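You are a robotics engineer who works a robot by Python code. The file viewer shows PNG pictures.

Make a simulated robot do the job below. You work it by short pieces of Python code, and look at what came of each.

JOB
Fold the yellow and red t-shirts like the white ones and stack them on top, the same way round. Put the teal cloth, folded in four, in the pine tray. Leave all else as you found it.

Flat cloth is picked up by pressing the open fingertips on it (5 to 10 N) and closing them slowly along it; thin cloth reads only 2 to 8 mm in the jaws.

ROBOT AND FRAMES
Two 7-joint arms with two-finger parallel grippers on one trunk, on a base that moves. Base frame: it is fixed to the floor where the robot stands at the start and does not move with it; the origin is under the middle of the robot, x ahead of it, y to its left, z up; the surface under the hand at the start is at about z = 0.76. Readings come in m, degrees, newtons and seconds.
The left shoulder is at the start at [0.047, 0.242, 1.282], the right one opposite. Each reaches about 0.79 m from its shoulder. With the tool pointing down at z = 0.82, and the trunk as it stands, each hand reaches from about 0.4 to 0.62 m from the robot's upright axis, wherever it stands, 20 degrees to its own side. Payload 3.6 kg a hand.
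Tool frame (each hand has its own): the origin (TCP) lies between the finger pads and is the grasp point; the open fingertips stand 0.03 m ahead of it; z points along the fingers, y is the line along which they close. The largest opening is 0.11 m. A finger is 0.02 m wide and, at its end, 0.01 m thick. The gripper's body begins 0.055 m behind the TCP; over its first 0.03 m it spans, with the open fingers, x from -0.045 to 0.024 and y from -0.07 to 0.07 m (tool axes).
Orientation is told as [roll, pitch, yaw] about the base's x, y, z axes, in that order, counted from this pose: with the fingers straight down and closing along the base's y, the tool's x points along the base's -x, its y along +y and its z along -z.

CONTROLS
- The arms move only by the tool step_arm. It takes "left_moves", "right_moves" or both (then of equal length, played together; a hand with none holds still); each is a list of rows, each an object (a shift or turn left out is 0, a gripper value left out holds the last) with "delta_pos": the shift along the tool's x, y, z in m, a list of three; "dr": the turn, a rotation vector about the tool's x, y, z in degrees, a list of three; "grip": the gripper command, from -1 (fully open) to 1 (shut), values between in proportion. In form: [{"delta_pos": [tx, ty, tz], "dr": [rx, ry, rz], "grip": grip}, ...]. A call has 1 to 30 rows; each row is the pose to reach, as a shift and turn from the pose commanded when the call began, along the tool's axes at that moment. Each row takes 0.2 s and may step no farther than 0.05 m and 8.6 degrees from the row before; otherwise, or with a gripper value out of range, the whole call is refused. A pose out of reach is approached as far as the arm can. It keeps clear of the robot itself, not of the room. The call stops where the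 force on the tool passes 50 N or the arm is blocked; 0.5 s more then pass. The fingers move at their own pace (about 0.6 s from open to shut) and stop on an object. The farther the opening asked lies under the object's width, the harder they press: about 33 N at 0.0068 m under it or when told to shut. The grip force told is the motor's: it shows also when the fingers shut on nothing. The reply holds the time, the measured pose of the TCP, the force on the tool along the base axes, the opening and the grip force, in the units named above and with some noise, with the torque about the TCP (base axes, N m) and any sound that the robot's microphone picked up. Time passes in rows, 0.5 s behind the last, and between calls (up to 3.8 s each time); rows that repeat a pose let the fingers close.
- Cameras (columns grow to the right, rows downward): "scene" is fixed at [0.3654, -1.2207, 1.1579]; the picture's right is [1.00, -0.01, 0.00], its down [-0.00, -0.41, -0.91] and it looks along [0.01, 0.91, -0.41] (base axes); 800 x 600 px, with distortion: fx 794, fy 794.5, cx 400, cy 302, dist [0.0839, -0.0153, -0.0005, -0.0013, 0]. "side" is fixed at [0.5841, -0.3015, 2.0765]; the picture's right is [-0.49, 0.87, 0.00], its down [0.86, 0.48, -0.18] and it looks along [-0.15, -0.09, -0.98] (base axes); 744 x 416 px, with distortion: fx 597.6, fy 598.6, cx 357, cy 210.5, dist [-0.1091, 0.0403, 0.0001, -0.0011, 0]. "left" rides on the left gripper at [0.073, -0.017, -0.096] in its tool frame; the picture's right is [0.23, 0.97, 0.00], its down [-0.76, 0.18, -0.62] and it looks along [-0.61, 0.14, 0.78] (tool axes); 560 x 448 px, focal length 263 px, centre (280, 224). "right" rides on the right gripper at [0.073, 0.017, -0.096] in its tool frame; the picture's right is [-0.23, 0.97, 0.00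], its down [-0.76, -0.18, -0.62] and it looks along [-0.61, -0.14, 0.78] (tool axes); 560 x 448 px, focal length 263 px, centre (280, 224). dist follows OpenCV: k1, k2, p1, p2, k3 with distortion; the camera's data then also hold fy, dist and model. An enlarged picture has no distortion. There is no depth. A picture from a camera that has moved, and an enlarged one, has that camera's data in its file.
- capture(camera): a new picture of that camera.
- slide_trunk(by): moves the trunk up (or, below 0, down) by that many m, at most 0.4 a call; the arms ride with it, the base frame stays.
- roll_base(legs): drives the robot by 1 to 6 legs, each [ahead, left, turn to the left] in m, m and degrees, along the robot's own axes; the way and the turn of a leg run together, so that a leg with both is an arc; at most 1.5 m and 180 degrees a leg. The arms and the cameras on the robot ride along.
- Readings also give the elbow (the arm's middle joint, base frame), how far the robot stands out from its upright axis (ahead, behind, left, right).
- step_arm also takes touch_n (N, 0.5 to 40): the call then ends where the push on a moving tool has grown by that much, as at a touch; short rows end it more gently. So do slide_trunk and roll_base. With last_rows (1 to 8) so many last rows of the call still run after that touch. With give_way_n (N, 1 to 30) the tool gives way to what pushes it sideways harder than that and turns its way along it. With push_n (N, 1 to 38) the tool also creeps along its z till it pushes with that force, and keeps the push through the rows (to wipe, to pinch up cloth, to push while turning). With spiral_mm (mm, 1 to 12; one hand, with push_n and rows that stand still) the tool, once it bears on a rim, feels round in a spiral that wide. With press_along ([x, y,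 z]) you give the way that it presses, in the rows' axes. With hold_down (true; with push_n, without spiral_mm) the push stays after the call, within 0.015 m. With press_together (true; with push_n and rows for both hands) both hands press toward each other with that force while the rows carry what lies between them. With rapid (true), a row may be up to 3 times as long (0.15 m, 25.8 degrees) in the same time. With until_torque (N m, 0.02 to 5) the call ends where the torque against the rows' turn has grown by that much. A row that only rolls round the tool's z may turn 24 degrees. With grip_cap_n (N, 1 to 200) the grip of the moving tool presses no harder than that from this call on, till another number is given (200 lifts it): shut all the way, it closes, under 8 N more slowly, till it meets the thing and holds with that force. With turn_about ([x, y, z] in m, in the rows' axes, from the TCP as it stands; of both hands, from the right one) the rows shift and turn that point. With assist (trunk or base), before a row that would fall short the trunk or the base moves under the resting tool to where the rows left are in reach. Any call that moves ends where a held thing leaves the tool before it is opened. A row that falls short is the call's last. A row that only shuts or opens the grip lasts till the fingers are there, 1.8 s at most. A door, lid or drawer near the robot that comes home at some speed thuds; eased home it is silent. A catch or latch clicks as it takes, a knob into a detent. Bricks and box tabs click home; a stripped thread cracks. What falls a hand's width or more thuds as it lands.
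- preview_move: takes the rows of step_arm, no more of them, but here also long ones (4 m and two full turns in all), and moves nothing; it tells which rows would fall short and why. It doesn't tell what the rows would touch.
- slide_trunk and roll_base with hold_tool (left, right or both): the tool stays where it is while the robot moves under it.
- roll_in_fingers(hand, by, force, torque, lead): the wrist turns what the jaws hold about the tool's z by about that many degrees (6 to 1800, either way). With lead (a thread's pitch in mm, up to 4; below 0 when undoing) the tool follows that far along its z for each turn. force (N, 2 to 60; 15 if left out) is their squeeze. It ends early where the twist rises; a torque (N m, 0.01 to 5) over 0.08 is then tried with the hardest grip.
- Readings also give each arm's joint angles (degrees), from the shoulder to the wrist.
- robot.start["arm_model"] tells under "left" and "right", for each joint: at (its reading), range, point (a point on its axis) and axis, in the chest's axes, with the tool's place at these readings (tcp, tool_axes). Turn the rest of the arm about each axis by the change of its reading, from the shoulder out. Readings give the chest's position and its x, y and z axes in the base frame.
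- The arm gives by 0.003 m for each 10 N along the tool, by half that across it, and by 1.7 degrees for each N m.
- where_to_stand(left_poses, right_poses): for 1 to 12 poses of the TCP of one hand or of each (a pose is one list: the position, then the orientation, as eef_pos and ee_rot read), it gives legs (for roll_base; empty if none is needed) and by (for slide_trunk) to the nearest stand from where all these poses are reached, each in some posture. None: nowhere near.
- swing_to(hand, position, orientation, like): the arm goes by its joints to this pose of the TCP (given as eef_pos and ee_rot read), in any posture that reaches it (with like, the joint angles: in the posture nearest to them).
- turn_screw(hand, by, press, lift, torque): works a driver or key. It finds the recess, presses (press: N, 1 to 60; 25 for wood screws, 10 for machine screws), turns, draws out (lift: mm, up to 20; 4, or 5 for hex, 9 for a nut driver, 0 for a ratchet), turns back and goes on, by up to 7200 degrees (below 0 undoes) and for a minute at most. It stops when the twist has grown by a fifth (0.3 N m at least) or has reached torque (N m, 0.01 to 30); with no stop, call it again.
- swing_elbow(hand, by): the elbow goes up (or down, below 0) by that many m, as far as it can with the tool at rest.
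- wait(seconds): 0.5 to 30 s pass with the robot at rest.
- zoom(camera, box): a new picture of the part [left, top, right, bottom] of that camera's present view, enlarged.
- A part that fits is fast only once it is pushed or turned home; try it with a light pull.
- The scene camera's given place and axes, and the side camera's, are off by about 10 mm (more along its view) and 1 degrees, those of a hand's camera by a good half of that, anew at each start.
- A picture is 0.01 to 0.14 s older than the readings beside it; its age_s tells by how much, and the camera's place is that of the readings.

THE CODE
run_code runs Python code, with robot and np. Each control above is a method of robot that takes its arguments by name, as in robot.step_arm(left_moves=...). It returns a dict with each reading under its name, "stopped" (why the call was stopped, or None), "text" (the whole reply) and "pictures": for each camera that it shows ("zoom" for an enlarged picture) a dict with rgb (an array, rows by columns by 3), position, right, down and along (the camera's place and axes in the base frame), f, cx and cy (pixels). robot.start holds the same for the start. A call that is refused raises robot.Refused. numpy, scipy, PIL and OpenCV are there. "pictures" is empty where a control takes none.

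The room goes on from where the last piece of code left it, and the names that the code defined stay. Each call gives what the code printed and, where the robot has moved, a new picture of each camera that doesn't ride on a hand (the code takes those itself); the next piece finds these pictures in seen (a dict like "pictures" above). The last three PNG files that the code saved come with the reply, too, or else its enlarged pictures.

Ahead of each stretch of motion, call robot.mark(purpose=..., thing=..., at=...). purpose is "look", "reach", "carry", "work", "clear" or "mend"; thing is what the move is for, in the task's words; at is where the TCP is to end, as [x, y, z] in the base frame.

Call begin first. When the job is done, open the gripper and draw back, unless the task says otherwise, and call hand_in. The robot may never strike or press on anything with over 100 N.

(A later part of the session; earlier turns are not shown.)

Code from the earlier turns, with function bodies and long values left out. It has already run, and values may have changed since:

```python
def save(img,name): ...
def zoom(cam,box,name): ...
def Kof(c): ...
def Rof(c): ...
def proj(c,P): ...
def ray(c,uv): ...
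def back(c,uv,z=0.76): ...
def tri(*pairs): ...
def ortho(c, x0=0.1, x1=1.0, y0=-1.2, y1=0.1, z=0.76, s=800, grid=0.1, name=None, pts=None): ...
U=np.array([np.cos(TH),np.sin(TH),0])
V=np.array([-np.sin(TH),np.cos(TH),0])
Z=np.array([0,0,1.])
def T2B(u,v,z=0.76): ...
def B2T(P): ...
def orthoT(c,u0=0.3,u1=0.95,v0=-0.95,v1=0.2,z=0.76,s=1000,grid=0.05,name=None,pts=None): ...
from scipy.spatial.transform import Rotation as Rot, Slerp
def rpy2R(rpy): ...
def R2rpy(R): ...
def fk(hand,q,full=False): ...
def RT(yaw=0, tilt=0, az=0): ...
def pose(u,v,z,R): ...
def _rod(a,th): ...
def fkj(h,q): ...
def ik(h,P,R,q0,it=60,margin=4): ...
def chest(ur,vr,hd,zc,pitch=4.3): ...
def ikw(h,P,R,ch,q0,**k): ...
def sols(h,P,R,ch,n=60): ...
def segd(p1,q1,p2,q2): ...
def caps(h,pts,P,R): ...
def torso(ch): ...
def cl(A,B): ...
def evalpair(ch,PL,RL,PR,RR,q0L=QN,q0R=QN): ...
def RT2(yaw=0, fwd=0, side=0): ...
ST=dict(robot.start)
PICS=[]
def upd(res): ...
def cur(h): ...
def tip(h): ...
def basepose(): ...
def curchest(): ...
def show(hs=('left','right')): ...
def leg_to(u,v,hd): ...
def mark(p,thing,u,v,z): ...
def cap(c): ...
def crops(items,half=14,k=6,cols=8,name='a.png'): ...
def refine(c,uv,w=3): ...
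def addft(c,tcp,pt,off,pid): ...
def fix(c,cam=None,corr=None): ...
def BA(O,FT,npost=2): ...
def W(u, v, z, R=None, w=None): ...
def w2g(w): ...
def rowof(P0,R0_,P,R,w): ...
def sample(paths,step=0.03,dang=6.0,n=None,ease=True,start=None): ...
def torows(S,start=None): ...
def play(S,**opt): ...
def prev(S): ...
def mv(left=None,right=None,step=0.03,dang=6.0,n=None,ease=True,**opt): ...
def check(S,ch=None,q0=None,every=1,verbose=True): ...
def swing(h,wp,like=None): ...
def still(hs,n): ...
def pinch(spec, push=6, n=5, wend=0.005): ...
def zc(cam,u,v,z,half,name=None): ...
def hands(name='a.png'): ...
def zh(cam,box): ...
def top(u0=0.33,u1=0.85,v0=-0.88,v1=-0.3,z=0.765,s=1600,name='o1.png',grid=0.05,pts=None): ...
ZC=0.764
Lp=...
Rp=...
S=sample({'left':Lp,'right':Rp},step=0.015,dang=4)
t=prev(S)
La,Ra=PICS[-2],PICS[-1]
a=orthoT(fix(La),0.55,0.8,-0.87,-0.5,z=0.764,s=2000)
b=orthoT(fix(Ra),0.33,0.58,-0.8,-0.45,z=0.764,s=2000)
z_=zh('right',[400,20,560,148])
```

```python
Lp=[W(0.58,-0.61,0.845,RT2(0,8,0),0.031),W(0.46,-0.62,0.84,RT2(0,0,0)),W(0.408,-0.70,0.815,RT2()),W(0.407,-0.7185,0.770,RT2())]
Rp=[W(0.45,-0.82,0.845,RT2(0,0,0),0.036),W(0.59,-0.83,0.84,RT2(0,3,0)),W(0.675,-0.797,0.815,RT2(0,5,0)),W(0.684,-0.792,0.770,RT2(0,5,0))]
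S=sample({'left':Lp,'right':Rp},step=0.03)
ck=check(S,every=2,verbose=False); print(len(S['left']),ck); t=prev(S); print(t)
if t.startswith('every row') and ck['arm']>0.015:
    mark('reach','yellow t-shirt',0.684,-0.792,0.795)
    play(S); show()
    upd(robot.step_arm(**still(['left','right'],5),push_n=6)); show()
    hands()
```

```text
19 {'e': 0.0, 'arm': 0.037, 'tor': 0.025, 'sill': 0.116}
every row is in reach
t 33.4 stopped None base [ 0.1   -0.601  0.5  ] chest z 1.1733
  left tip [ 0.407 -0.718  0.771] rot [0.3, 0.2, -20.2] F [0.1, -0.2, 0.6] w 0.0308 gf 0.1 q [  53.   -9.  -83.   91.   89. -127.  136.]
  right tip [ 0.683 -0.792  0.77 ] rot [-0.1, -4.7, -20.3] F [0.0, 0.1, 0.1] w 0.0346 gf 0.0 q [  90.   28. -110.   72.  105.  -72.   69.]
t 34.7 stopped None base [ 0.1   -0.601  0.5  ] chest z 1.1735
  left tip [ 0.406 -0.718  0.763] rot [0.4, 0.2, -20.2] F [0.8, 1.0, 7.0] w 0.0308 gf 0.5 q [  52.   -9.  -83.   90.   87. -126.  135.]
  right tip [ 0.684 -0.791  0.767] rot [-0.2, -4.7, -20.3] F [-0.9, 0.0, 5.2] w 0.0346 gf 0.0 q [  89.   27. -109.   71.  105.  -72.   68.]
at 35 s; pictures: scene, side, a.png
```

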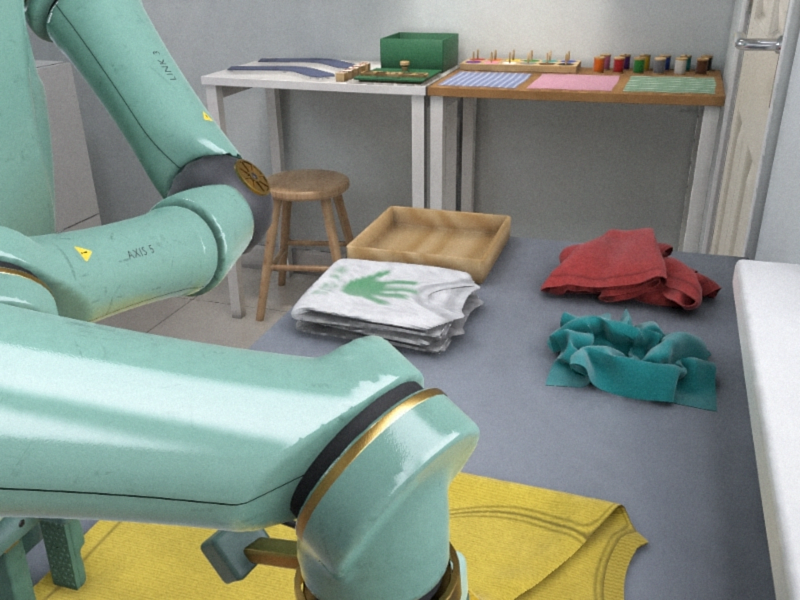

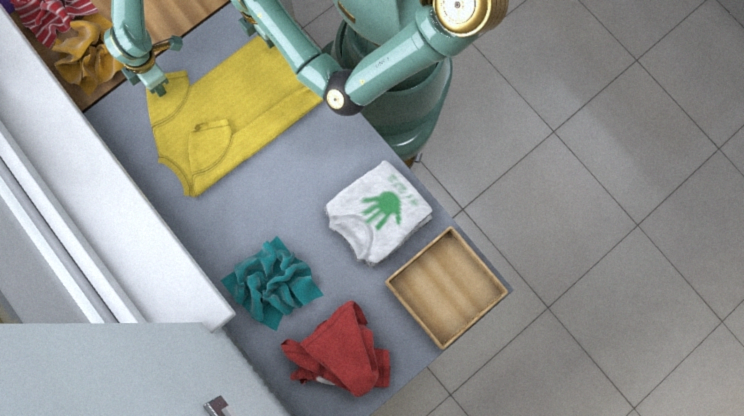

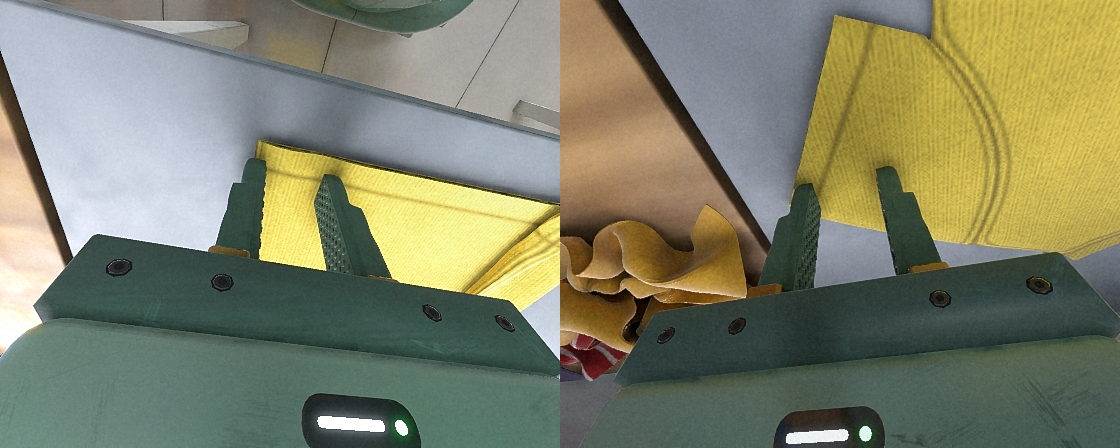

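```python
res=pinch({'left':V,'right':V}); show()
a=zh('left',[230,120,370,232]); b=zh('right',[210,120,350,232])
save(np.hstack([a['rgb'],b['rgb']]),'c.png')
if min(ST['left_width'],ST['right_width'])>0.0025:
    Rp=[W(0.684,-0.762,ZC+0.040,RT2(0,7,0)),W(0.684,-0.725,ZC+0.072,RT2(0,9,-4)),W(0.684,-0.675,ZC+0.085,RT2(0,11,-8)),W(0.684,-0.618,ZC+0.058,RT2(0,13,-12)),W(0.684,-0.584,ZC+0.017,RT2(0,15,-15))]
    Lp=[W(0.406,-0.699,ZC+0.016,RT2(0,0,-3)),W(0.406,-0.686,ZC+0.029,RT2(0,0,-10)),W(0.406,-0.668,ZC+0.033,RT2(0,0,-18)),W(0.406,-0.650,ZC+0.024,RT2(0,0,-26)),W(0.406,-0.640,ZC+0.011,RT2(0,0,-32))]
    S=sample({'left':Lp,'right':Rp},step=0.02)
    ck=check(S,every=2,verbose=False); print(len(S['left']),ck); t=prev(S); print(t)
    if t.startswith('every row'):
        mark('work','yellow t-shirt',0.684,-0.584,0.81)
        play(S); show(); hands(); top()
```

```text
t 36.3 stopped None base [ 0.1   -0.601  0.5  ] chest z 1.1734
  left tip [ 0.406 -0.706  0.763] rot [-0.1, 0.0, -20.6] F [-0.1, -2.1, 6.3] w 0.0036 gf 33.4 q [  52.   -6.  -83.   93.   88. -126.  135.]
  right tip [ 0.684 -0.777  0.767] rot [-0.1, -5.1, -20.2] F [-0.9, -1.6, 5.8] w 0.0037 gf 10.0 q [  89.   26. -109.   71.  104.  -72.   70.]
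17 {'e': 0.0, 'arm': 0.095, 'tor': 0.02, 'sill': 0.116}
every row is in reach
t 40.1 stopped None base [ 0.1   -0.601  0.5  ] chest z 1.1737
  left tip [ 0.406 -0.64   0.773] rot [-31.9, 0.0, -20.1] F [0.5, -0.1, 0.8] w 0.0036 gf 32.6 q [ 34.  24. -66. 120.  69. -89. 100.]
  right tip [ 0.683 -0.583  0.779] rot [-15.3, -14.2, -16.4] F [-0.7, -0.1, 1.0] w 0.0037 gf 9.9 q [  87.  -13. -115.   44.  101.  -86.   90.]
at 40 s; pictures: scene, side, c.png, a.png, o1.png
```

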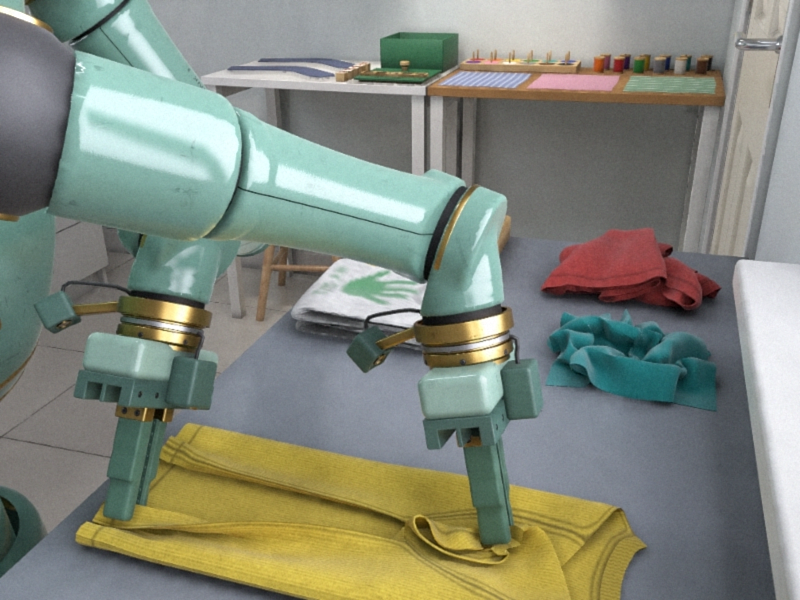

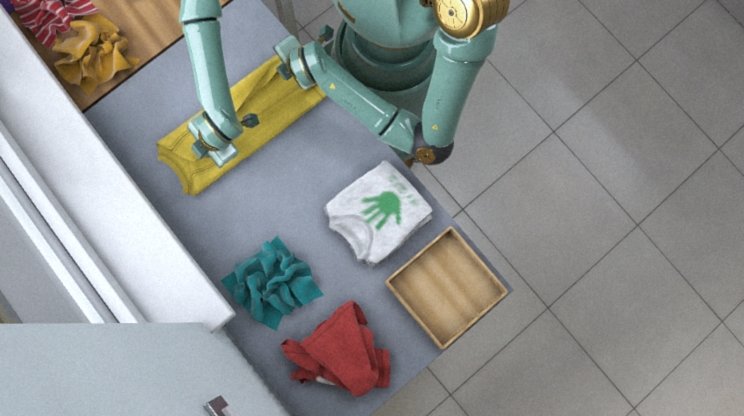

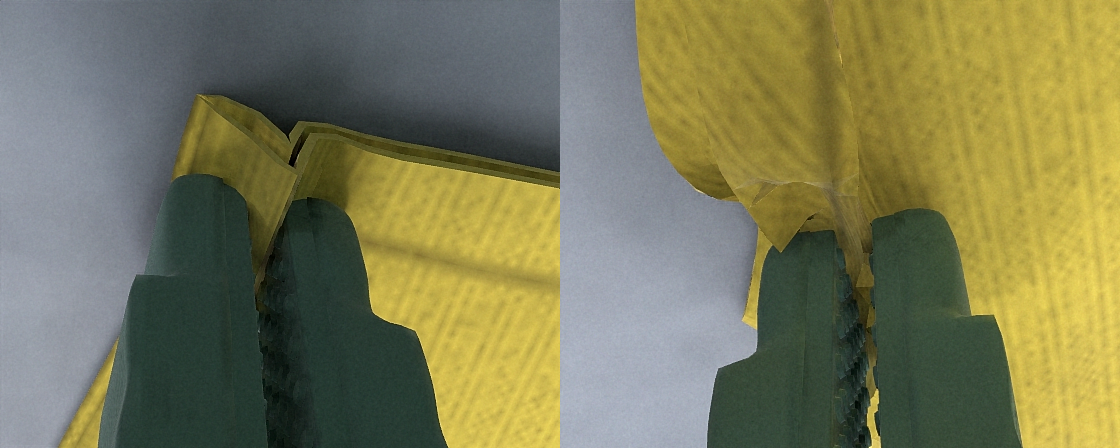

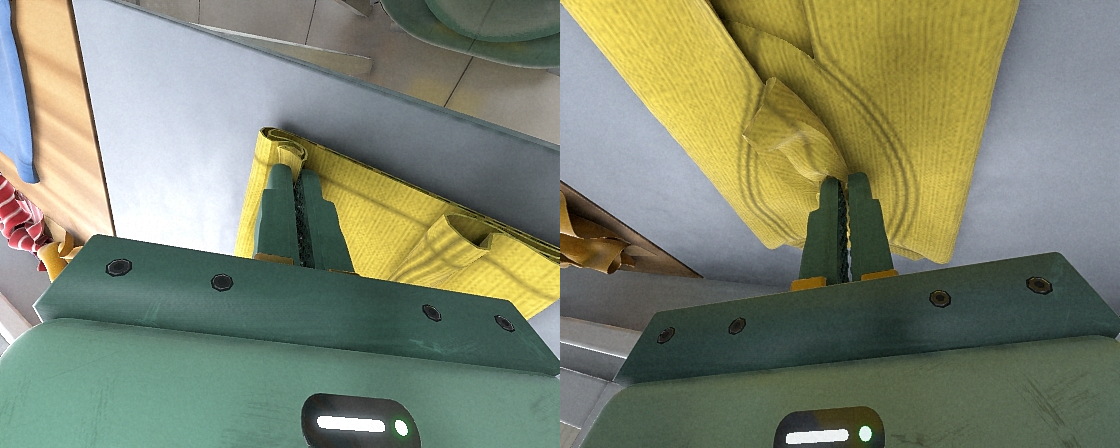

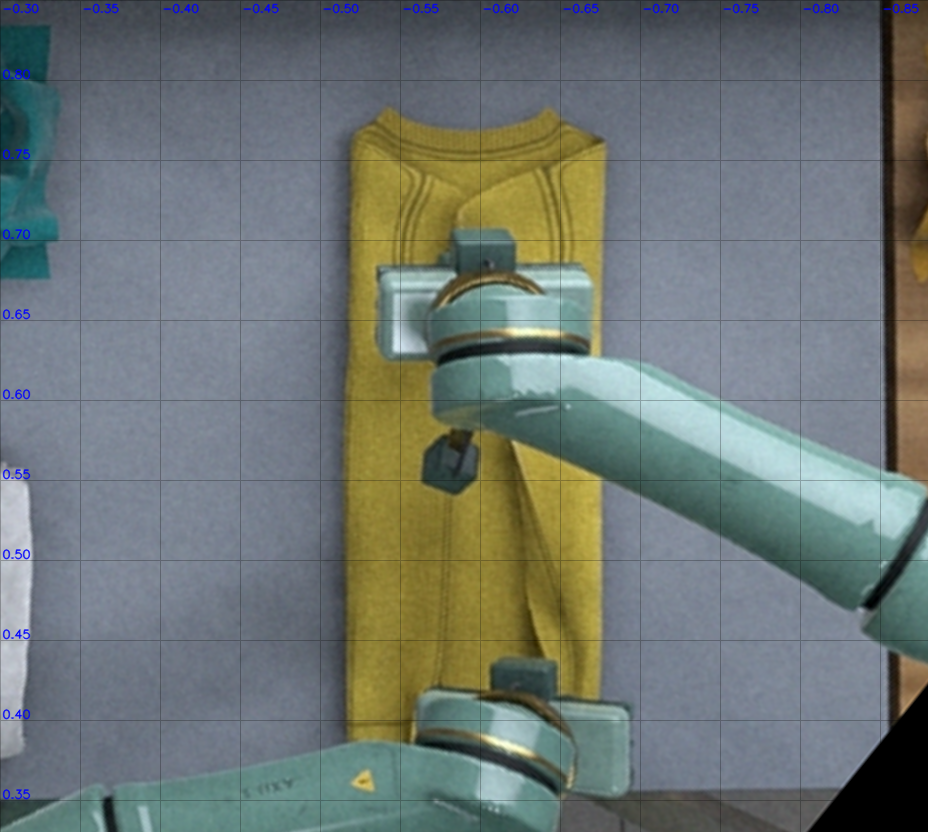

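```python
Rp=[W(0.683,-0.578,0.780,RT2(0,15,-8),0.02),W(0.680,-0.555,0.777,RT2(0,17,2)),W(0.678,-0.527,0.777,RT2(0,19,8)),W(0.665,-0.525,0.81,RT2(0,19,8)),W(0.58,-0.66,0.87,RT2(0,5,0))]
Lp=[W(0.406,-0.636,0.774,RT2(0,0,-20),0.016),W(0.406,-0.618,0.770,RT2(0,0,-6)),W(0.406,-0.596,0.769,RT2(0,0,3)),W(0.406,-0.590,0.80,RT2(0,0,3)),W(0.41,-0.48,0.86,RT2(0,0,0))]
S=sample({'left':Lp,'right':Rp},step=0.018,dang=5)
ck=check(S,every=2,verbose=False); print(len(S['left']),ck); t=prev(S); print(t)
if t.startswith('every row'):
    mark('clear','yellow t-shirt',0.58,-0.66,0.90)
    play(S); show(); hands(); top(); zc('scene',0.56,-0.6,0.78,330,'b.png')
```

```text
23 {'e': 0.0, 'arm': 0.039, 'tor': 0.013, 'sill': 0.135}
every row is in reach
t 45.5 stopped None base [ 0.1   -0.601  0.5  ] chest z 1.1739
  left tip [ 0.41  -0.479  0.86 ] rot [0.3, 0.3, -20.3] F [-0.4, -0.1, 0.3] w 0.0162 gf 0.0 q [  63.   36.  -75.  136.  114. -133.  142.]
  right tip [ 0.58  -0.66   0.869] rot [0.1, -5.0, -20.2] F [0.0, 0.4, 0.4] w 0.0205 gf 0.0 q [ 106.   19. -113.  100.  110.  -80.  104.]
at 45 s; pictures: scene, side, a.png, o1.png, b.png
```

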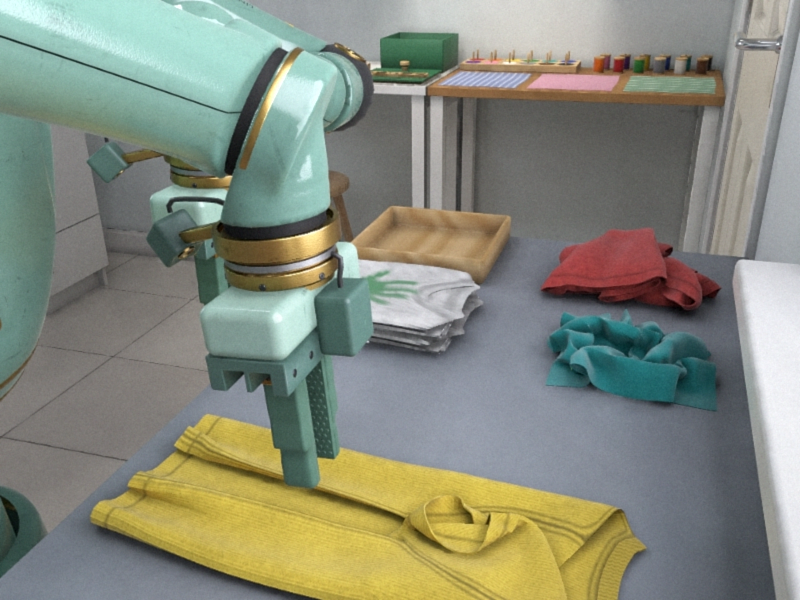

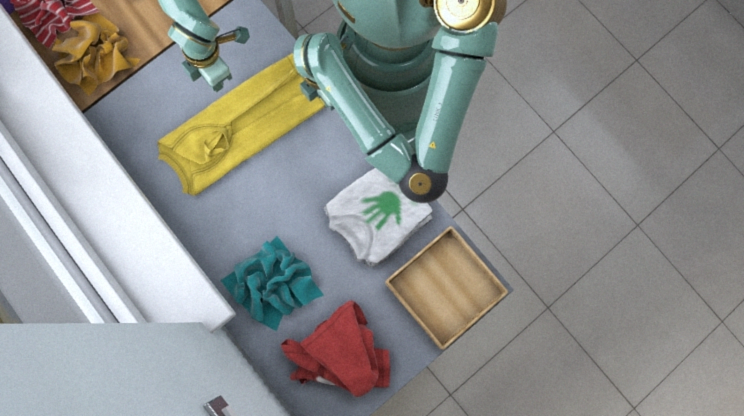

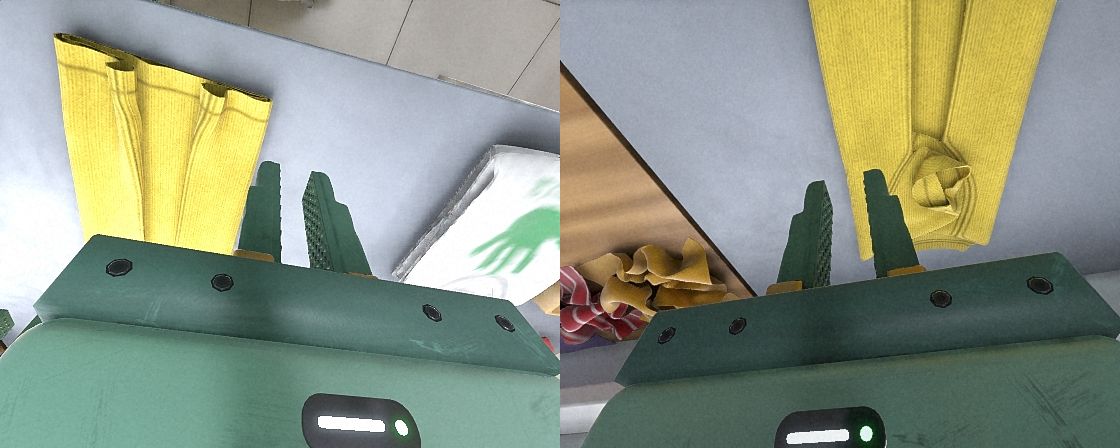

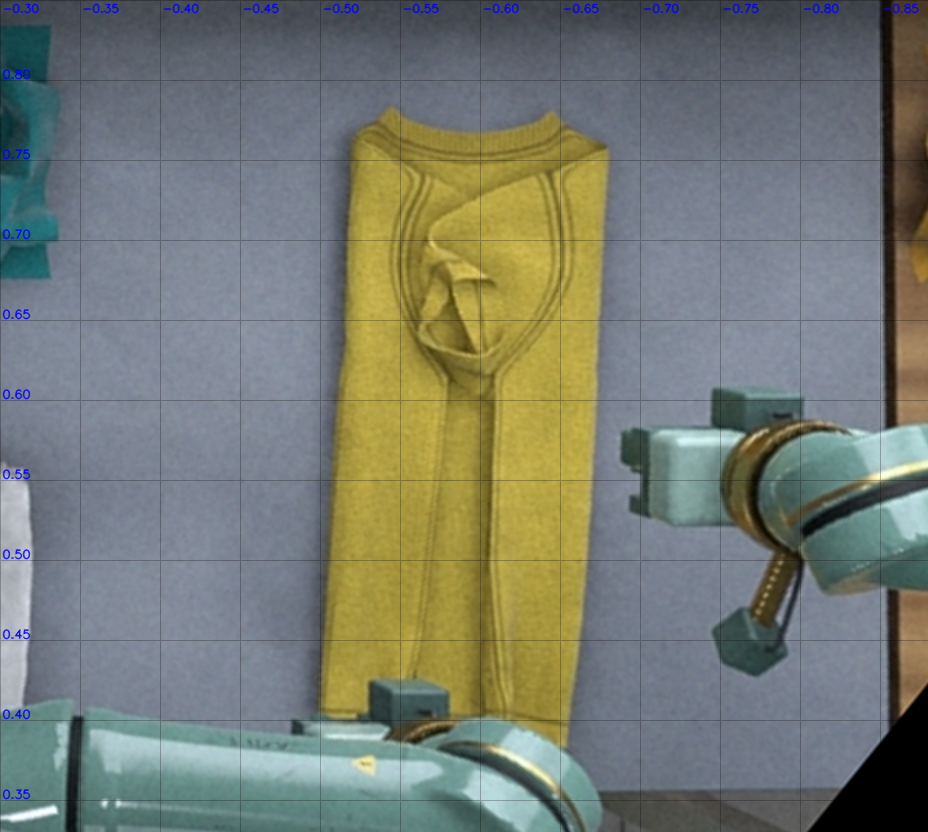

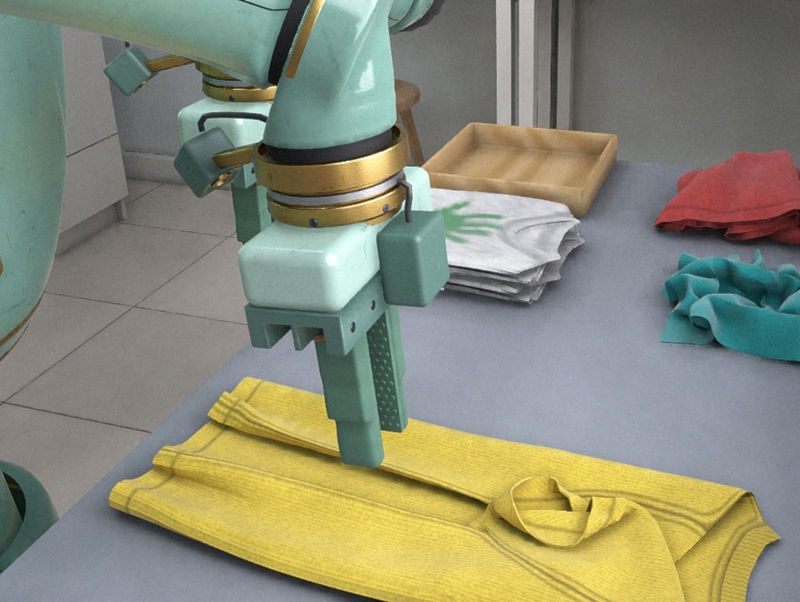

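```python
a=zh('right',[320,120,440,216]); b=zh('left',[40,10,290,210])
save(np.hstack([a['rgb'],b['rgb']]),'a.png')
zs_=zc('scene',0.66,-0.59,0.78,110,'b.png')
top(0.58,0.8,-0.7,-0.5,z=0.78,s=3500,grid=0.02);
```

```text
at 45 s; pictures: a.png, b.png, o1.png
```

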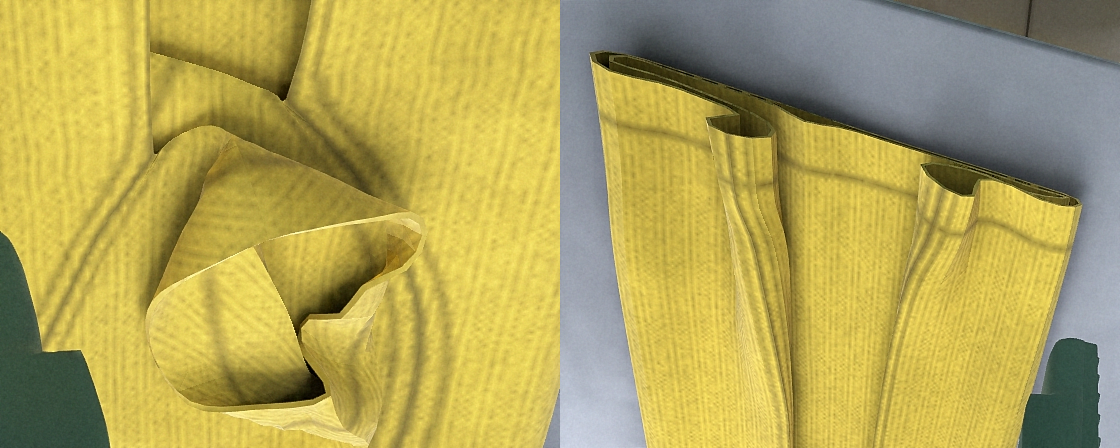

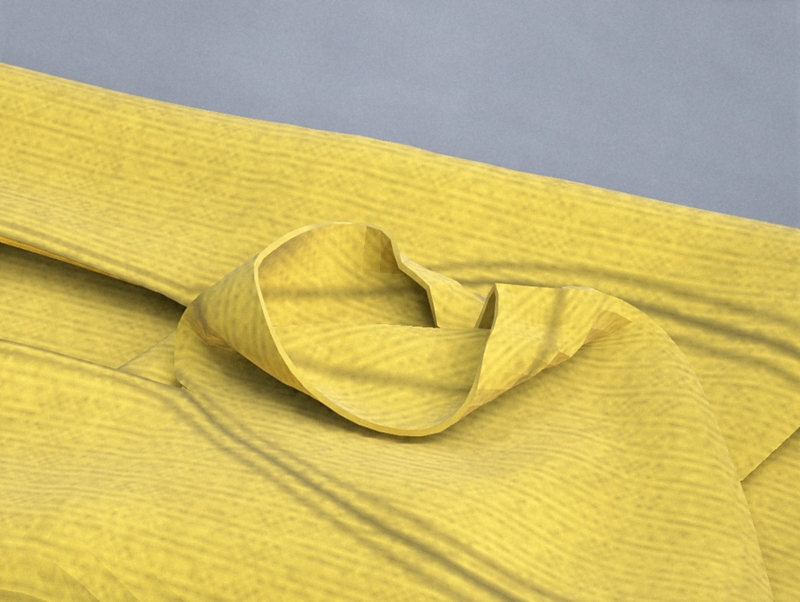

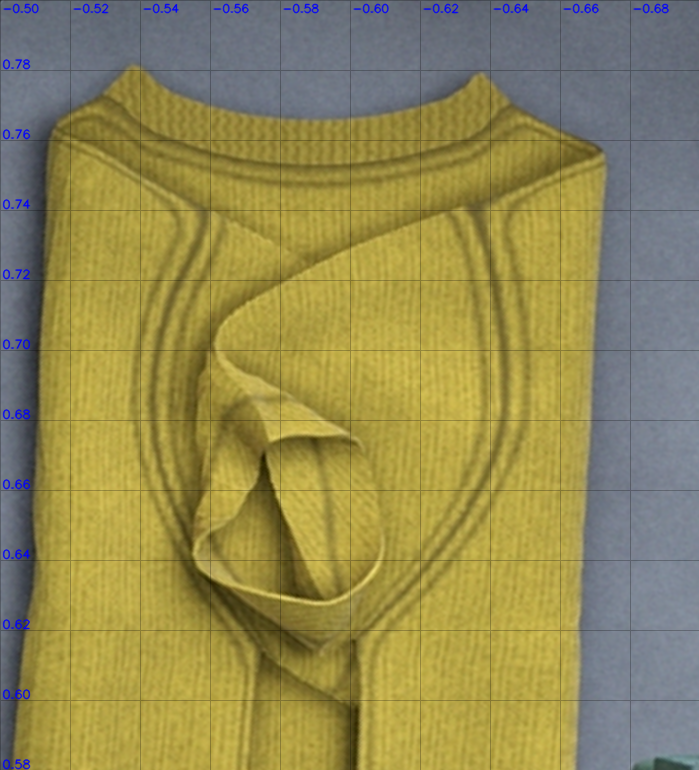

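```python
A_=fix(a); Sc=fix(zs_)
for pa,ps in [((146,320),(410,435)),((420,230),(375,225)),((190,405),(480,390)),((257,247),(290,372))]:
    P,e=tri((A_,pa),(Sc,ps)); print(B2T(P),e)
for z in (0.775,0.78,0.785,0.79): print(z,B2T(back(A_,(146,320),z)),B2T(back(Sc,(410,435),z)))
```

```text
[ 0.664 -0.604  0.774] [array([8.5, 6.9]), array([-8.6,  8.9])]
[ 0.645 -0.554  0.784] [array([0.6, 0.4]), array([-0.3,  0.4])]
[ 0.678 -0.6    0.787] [array([1.7, 1.4]), array([-1.5,  1.8])]
[ 0.641 -0.588  0.778] [array([-22.5, -16.5]), array([ 19. , -21.1])]
0.775 [ 0.661 -0.606  0.775] [ 0.665 -0.602  0.775]
0.78 [ 0.657 -0.607  0.78 ] [ 0.667 -0.608  0.78 ]
0.785 [ 0.653 -0.608  0.785] [ 0.668 -0.613  0.785]
0.79 [ 0.649 -0.609  0.79 ] [ 0.669 -0.619  0.79 ]
at 45 s; pictures: none, as the robot has not moved
```

```python
Lh=[p for p in PICS if p['cam']=='left'][-1]
orthoT(fix(Lh),0.34,0.6,-0.72,-0.44,z=0.768,s=3000,grid=0.02,name='o1.png')
def RG(h,fwd=0,out=0,yaw=0):
    # closing along u, camera outward; fingers leaned forward by fwd, wrist leaned outward by out
    sg=1 if h=='left' else -1
    R=RT(-90*sg)
    R=Rot.from_rotvec(U*np.radians(-out*sg)).as_matrix()@R
    R=Rot.from_rotvec(-V*np.radians(fwd)).as_matrix()@R
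    return Rot.from_rotvec(Z*np.radians(yaw)).as_matrix()@R
print(B2T(RG('left',20,10).T),B2T(RG('right',20,10).T))
pl=[(0.41,0.765,0),(0.41,0.91,-10),(0.49,0.91,-10),(0.595,0.835,-15),(0.64,0.785,-22),(0.68,0.785,-10)]
Sx={'left':[W(u,-0.525,z,RG('left',f,10)) for u,z,f in pl],'right':[W(u,-0.635,z,RG('right',f,10)) for u,z,f in pl]}
print(check(Sx))
```

```text
[[ 0.059  0.985 -0.163]
 [ 0.94   0.     0.342]
 [ 0.337 -0.174 -0.925]] [[ 0.059 -0.985 -0.163]
 [-0.94   0.    -0.342]
 [ 0.337  0.174 -0.925]]
0 eL 0.000 eR 0.000 arm 0.055 tor 0.058 sill 0.345 [  31.   29.  -59.  126.   82. -123.   23.] [  87.   22. -118.  122.   77.  -71.   40.]
1 eL 0.000 eR 0.000 arm 0.055 tor 0.050 sill 0.353 [  61.   30.  -61.  131.  129. -135.   52.] [ 108.   26. -108.  127.  116.  -73.   29.]
2 eL 0.000 eR 0.000 arm 0.055 tor 0.128 sill 0.280 [  63.   26.  -56.  114.  130. -139.   41.] [ 106.   25. -107.  111.  125.  -78.   14.]
3 eL 0.000 eR 0.000 arm 0.055 tor 0.187 sill 0.144 [  58.   11.  -44.   76.  115. -144.   14.] [  93.   15. -105.   73.  133.  -85.  -10.]
4 eL 0.000 eR 0.000 arm 0.055 tor 0.146 sill 0.077 [  66.   -4.  -34.   35.   92. -132.  -16.] [  83.   -3. -103.   29.  144. -101.  -28.]
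5 eL 0.000 eR 0.000 arm 0.055 tor 0.154 sill 0.058 [  65.   -2.  -37.   41.   82. -119.  -24.] [  86.    0. -105.   35.  134.  -87.  -32.]
5 eL 0.000 eR 0.000 arm 0.055 tor 0.154 sill 0.058 [  65.   -2.  -37.   41.   82. -119.  -24.] [  86.    0. -105.   35.  134.  -87.  -32.]
{'e': 0.0, 'arm': 0.055, 'tor': 0.05, 'sill': 0.058}
at 45 s; pictures: o1.png
```

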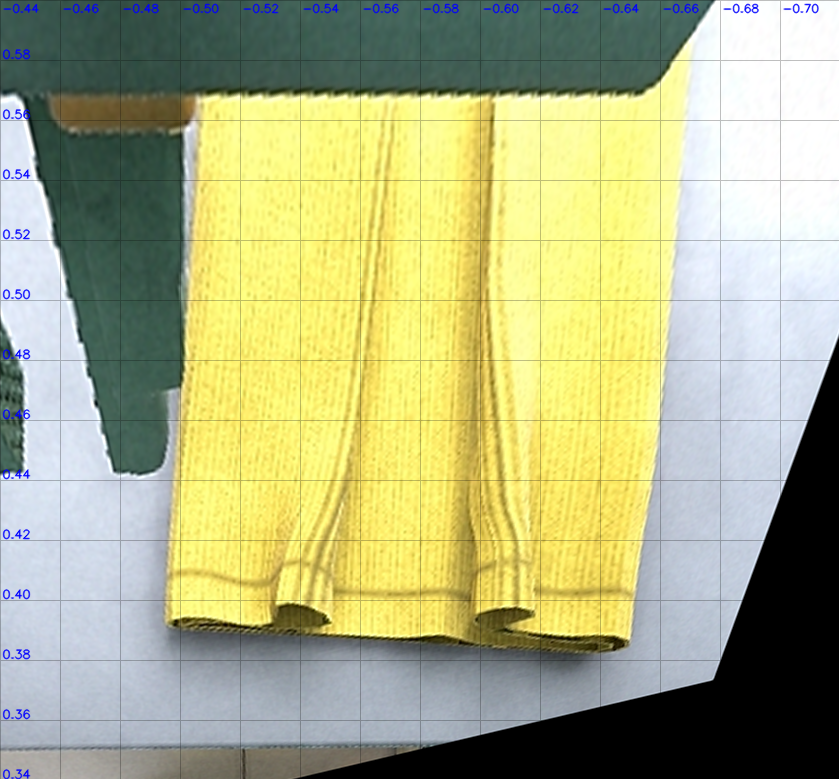

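```python
Lp=[W(0.42,-0.485,0.845,RT(-50),0.036),W(0.415,-0.512,0.805,RG('left',0,8,-3)),W(0.415,-0.517,0.774,RG('left',0,8,-3))]
Rp=[W(0.47,-0.68,0.85,RT(50),0.036),W(0.412,-0.640,0.805,RG('right',0,8,-3)),W(0.410,-0.633,0.774,RG('right',0,8,-3))]
S=sample({'left':Lp,'right':Rp},step=0.025,dang=7.5)
ck=check(S,every=1,verbose=False); print(len(S['left']),ck); t=prev(S); print(t)
if t.startswith('every row'):
    mark('reach','yellow t-shirt',0.412,-0.575,0.795)
    play(S); show()
    upd(robot.step_arm(**still(['left','right'],5),push_n=7)); show()
    hands(); zc('scene',0.42,-0.58,0.79,130,'b.png')
```

```text
18 {'e': 0.0, 'arm': 0.052, 'tor': 0.038, 'sill': 0.244}
every row is in reach
t 49.5 stopped None base [ 0.1   -0.601  0.5  ] chest z 1.1735
  left tip [ 0.415 -0.517  0.774] rot [0.3, -8.1, -113.3] F [0.1, -0.1, 0.2] w 0.0342 gf 0.0 q [  29.   26.  -54.  126.   87. -134.   24.]
  right tip [ 0.41  -0.634  0.774] rot [0.1, -7.8, 66.4] F [0.2, 0.0, 0.5] w 0.0345 gf 0.0 q [  86.   21. -115.  122.   82.  -78.   45.]
t 50.8 stopped None base [ 0.1   -0.601  0.5  ] chest z 1.1737
  left tip [ 0.415 -0.519  0.767] rot [0.4, -8.1, -113.3] F [0.6, 0.2, 6.2] w 0.0342 gf 0.0 q [  28.   26.  -54.  125.   85. -132.   22.]
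  right tip [ 0.41  -0.632  0.767] rot [0.1, -7.8, 66.4] F [-0.4, -1.1, 4.9] w 0.0345 gf 0.0 q [  85.   21. -115.  121.   80.  -77.   45.]
at 51 s; pictures: scene, side, a.png, b.png
```

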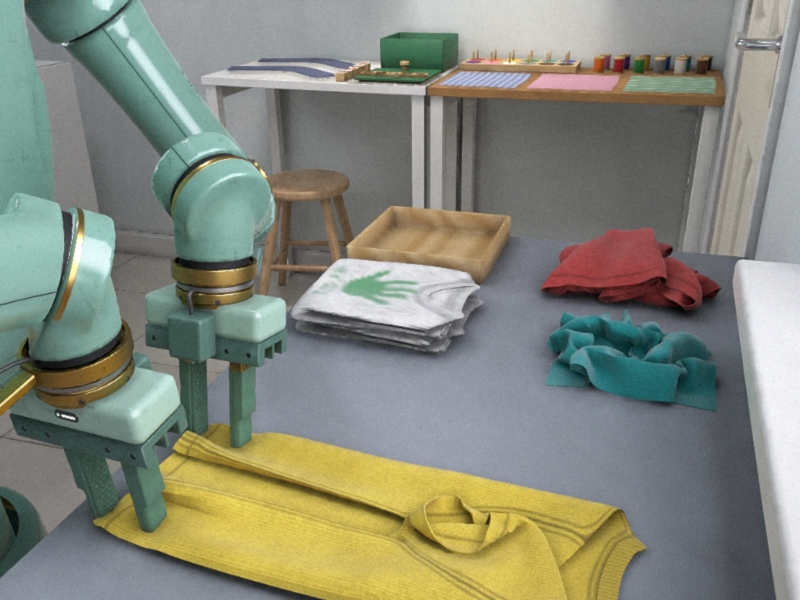

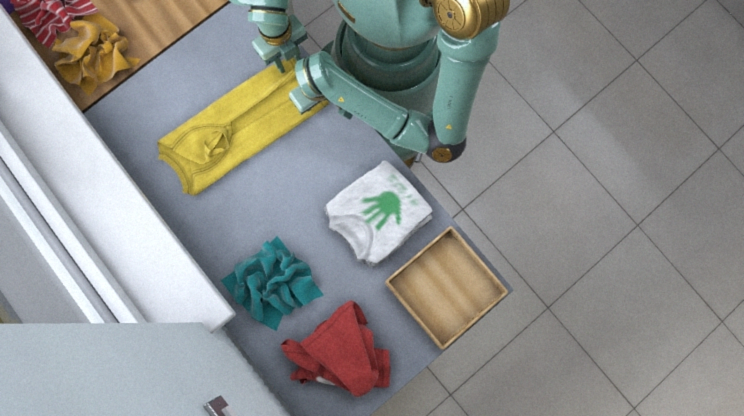

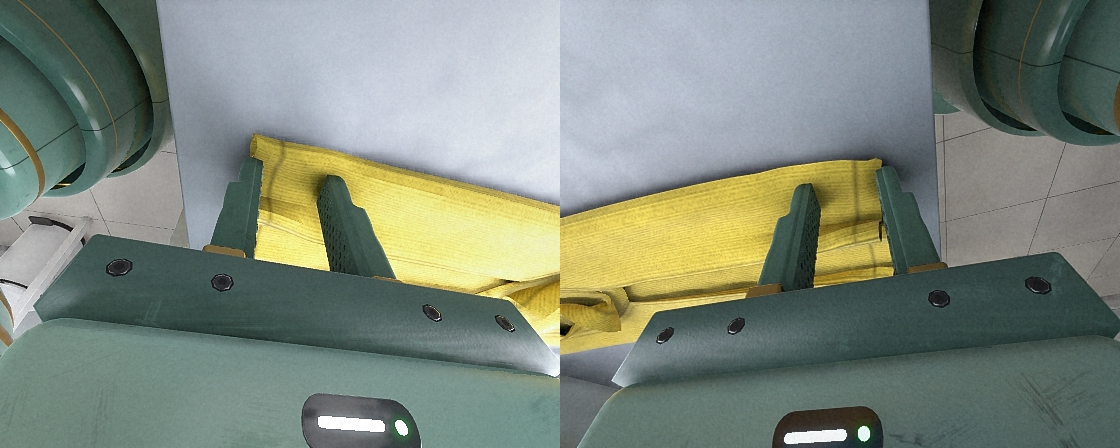

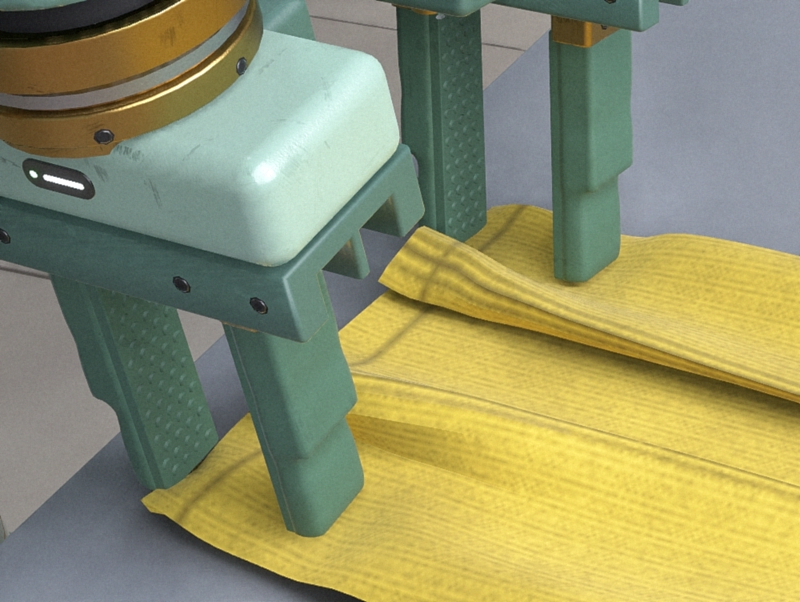

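```python
res=pinch({'left':None,'right':None},push=7); show()
a=zh('left',[230,110,370,222]); b=zh('right',[210,110,350,222])
save(np.hstack([a['rgb'],b['rgb']]),'c.png'); zc('scene',0.42,-0.58,0.79,130,'b.png');
```

```text
t 57.9 stopped None base [ 0.1   -0.601  0.5  ] chest z 1.1735
  left tip [ 0.415 -0.519  0.767] rot [0.3, -8.2, -113.4] F [-0.5, 0.1, 7.2] w 0.0048 gf 8.8 q [  28.   26.  -54.  125.   85. -132.   21.]
  right tip [ 0.411 -0.632  0.767] rot [0.0, -7.5, 66.5] F [-0.5, -0.4, 6.6] w 0.0076 gf 13.5 q [  85.   20. -115.  121.   81.  -77.   45.]
at 58 s; pictures: scene, side, c.png, b.png
```

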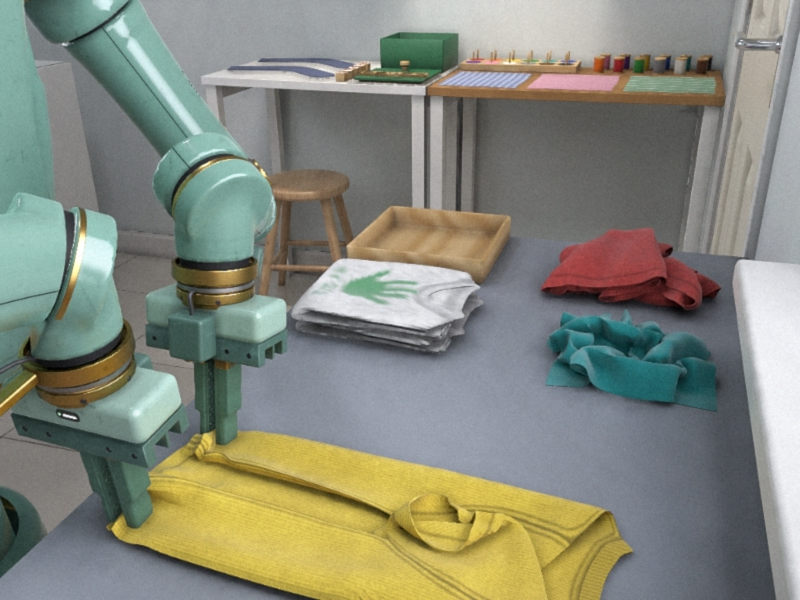

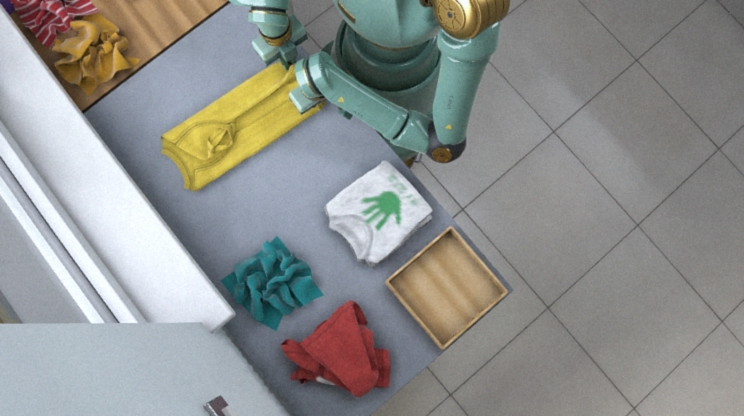

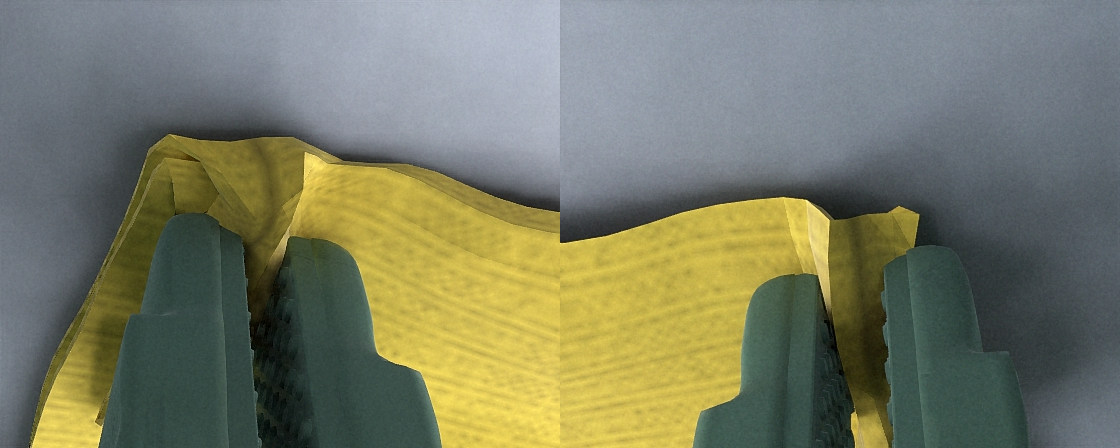

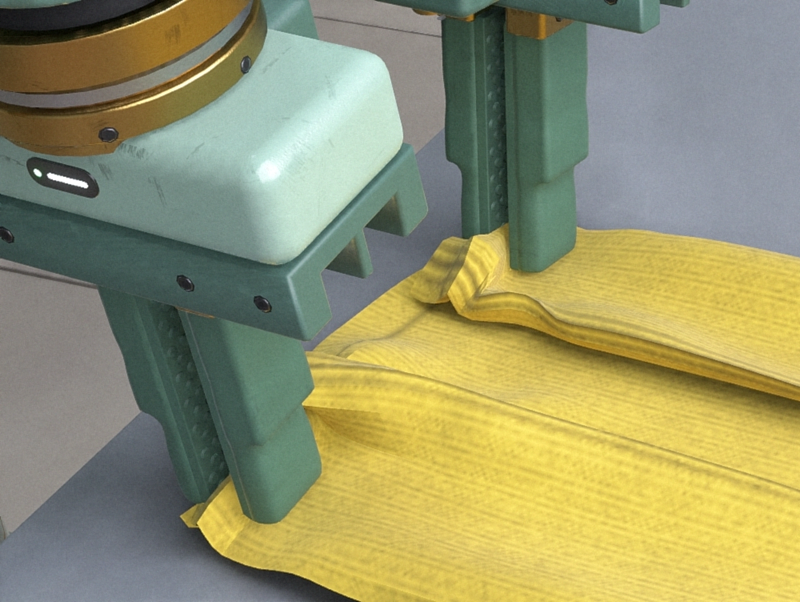

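```python
Lp=[W(0.412,-0.521,0.83,RG('left',0,8,-2)),W(0.41,-0.528,0.915,RG('left',-8,8,0))]
Rp=[W(0.410,-0.637,0.83,RG('right',0,8,-2)),W(0.41,-0.648,0.915,RG('right',-8,8,0))]
S=sample({'left':Lp,'right':Rp},step=0.02)
ck=check(S,every=2,verbose=False); print(len(S['left']),ck); t=prev(S); print(t)
mark('work','yellow t-shirt',0.64,-0.59,0.81)
play(S); show(); hands(); top(); zc('scene',0.52,-0.58,0.84,330,'b.png');
```

```text
10 {'e': 0.0, 'arm': 0.048, 'tor': 0.045, 'sill': 0.341}
every row is in reach
t 60.5 stopped None base [ 0.1   -0.601  0.5  ] chest z 1.1733
  left tip [ 0.41  -0.527  0.913] rot [-8.1, -7.7, -109.1] F [-0.1, -0.4, -0.1] w 0.0045 gf 7.7 q [  64.   28.  -63.  132.  130. -137.   56.]
  right tip [ 0.409 -0.648  0.912] rot [8.1, -8.2, 68.5] F [-0.1, 0.4, -0.3] w 0.0073 gf 13.1 q [ 105.   28. -104.  130.  116.  -80.   34.]
at 61 s; pictures: scene, side, a.png, o1.png, b.png
```

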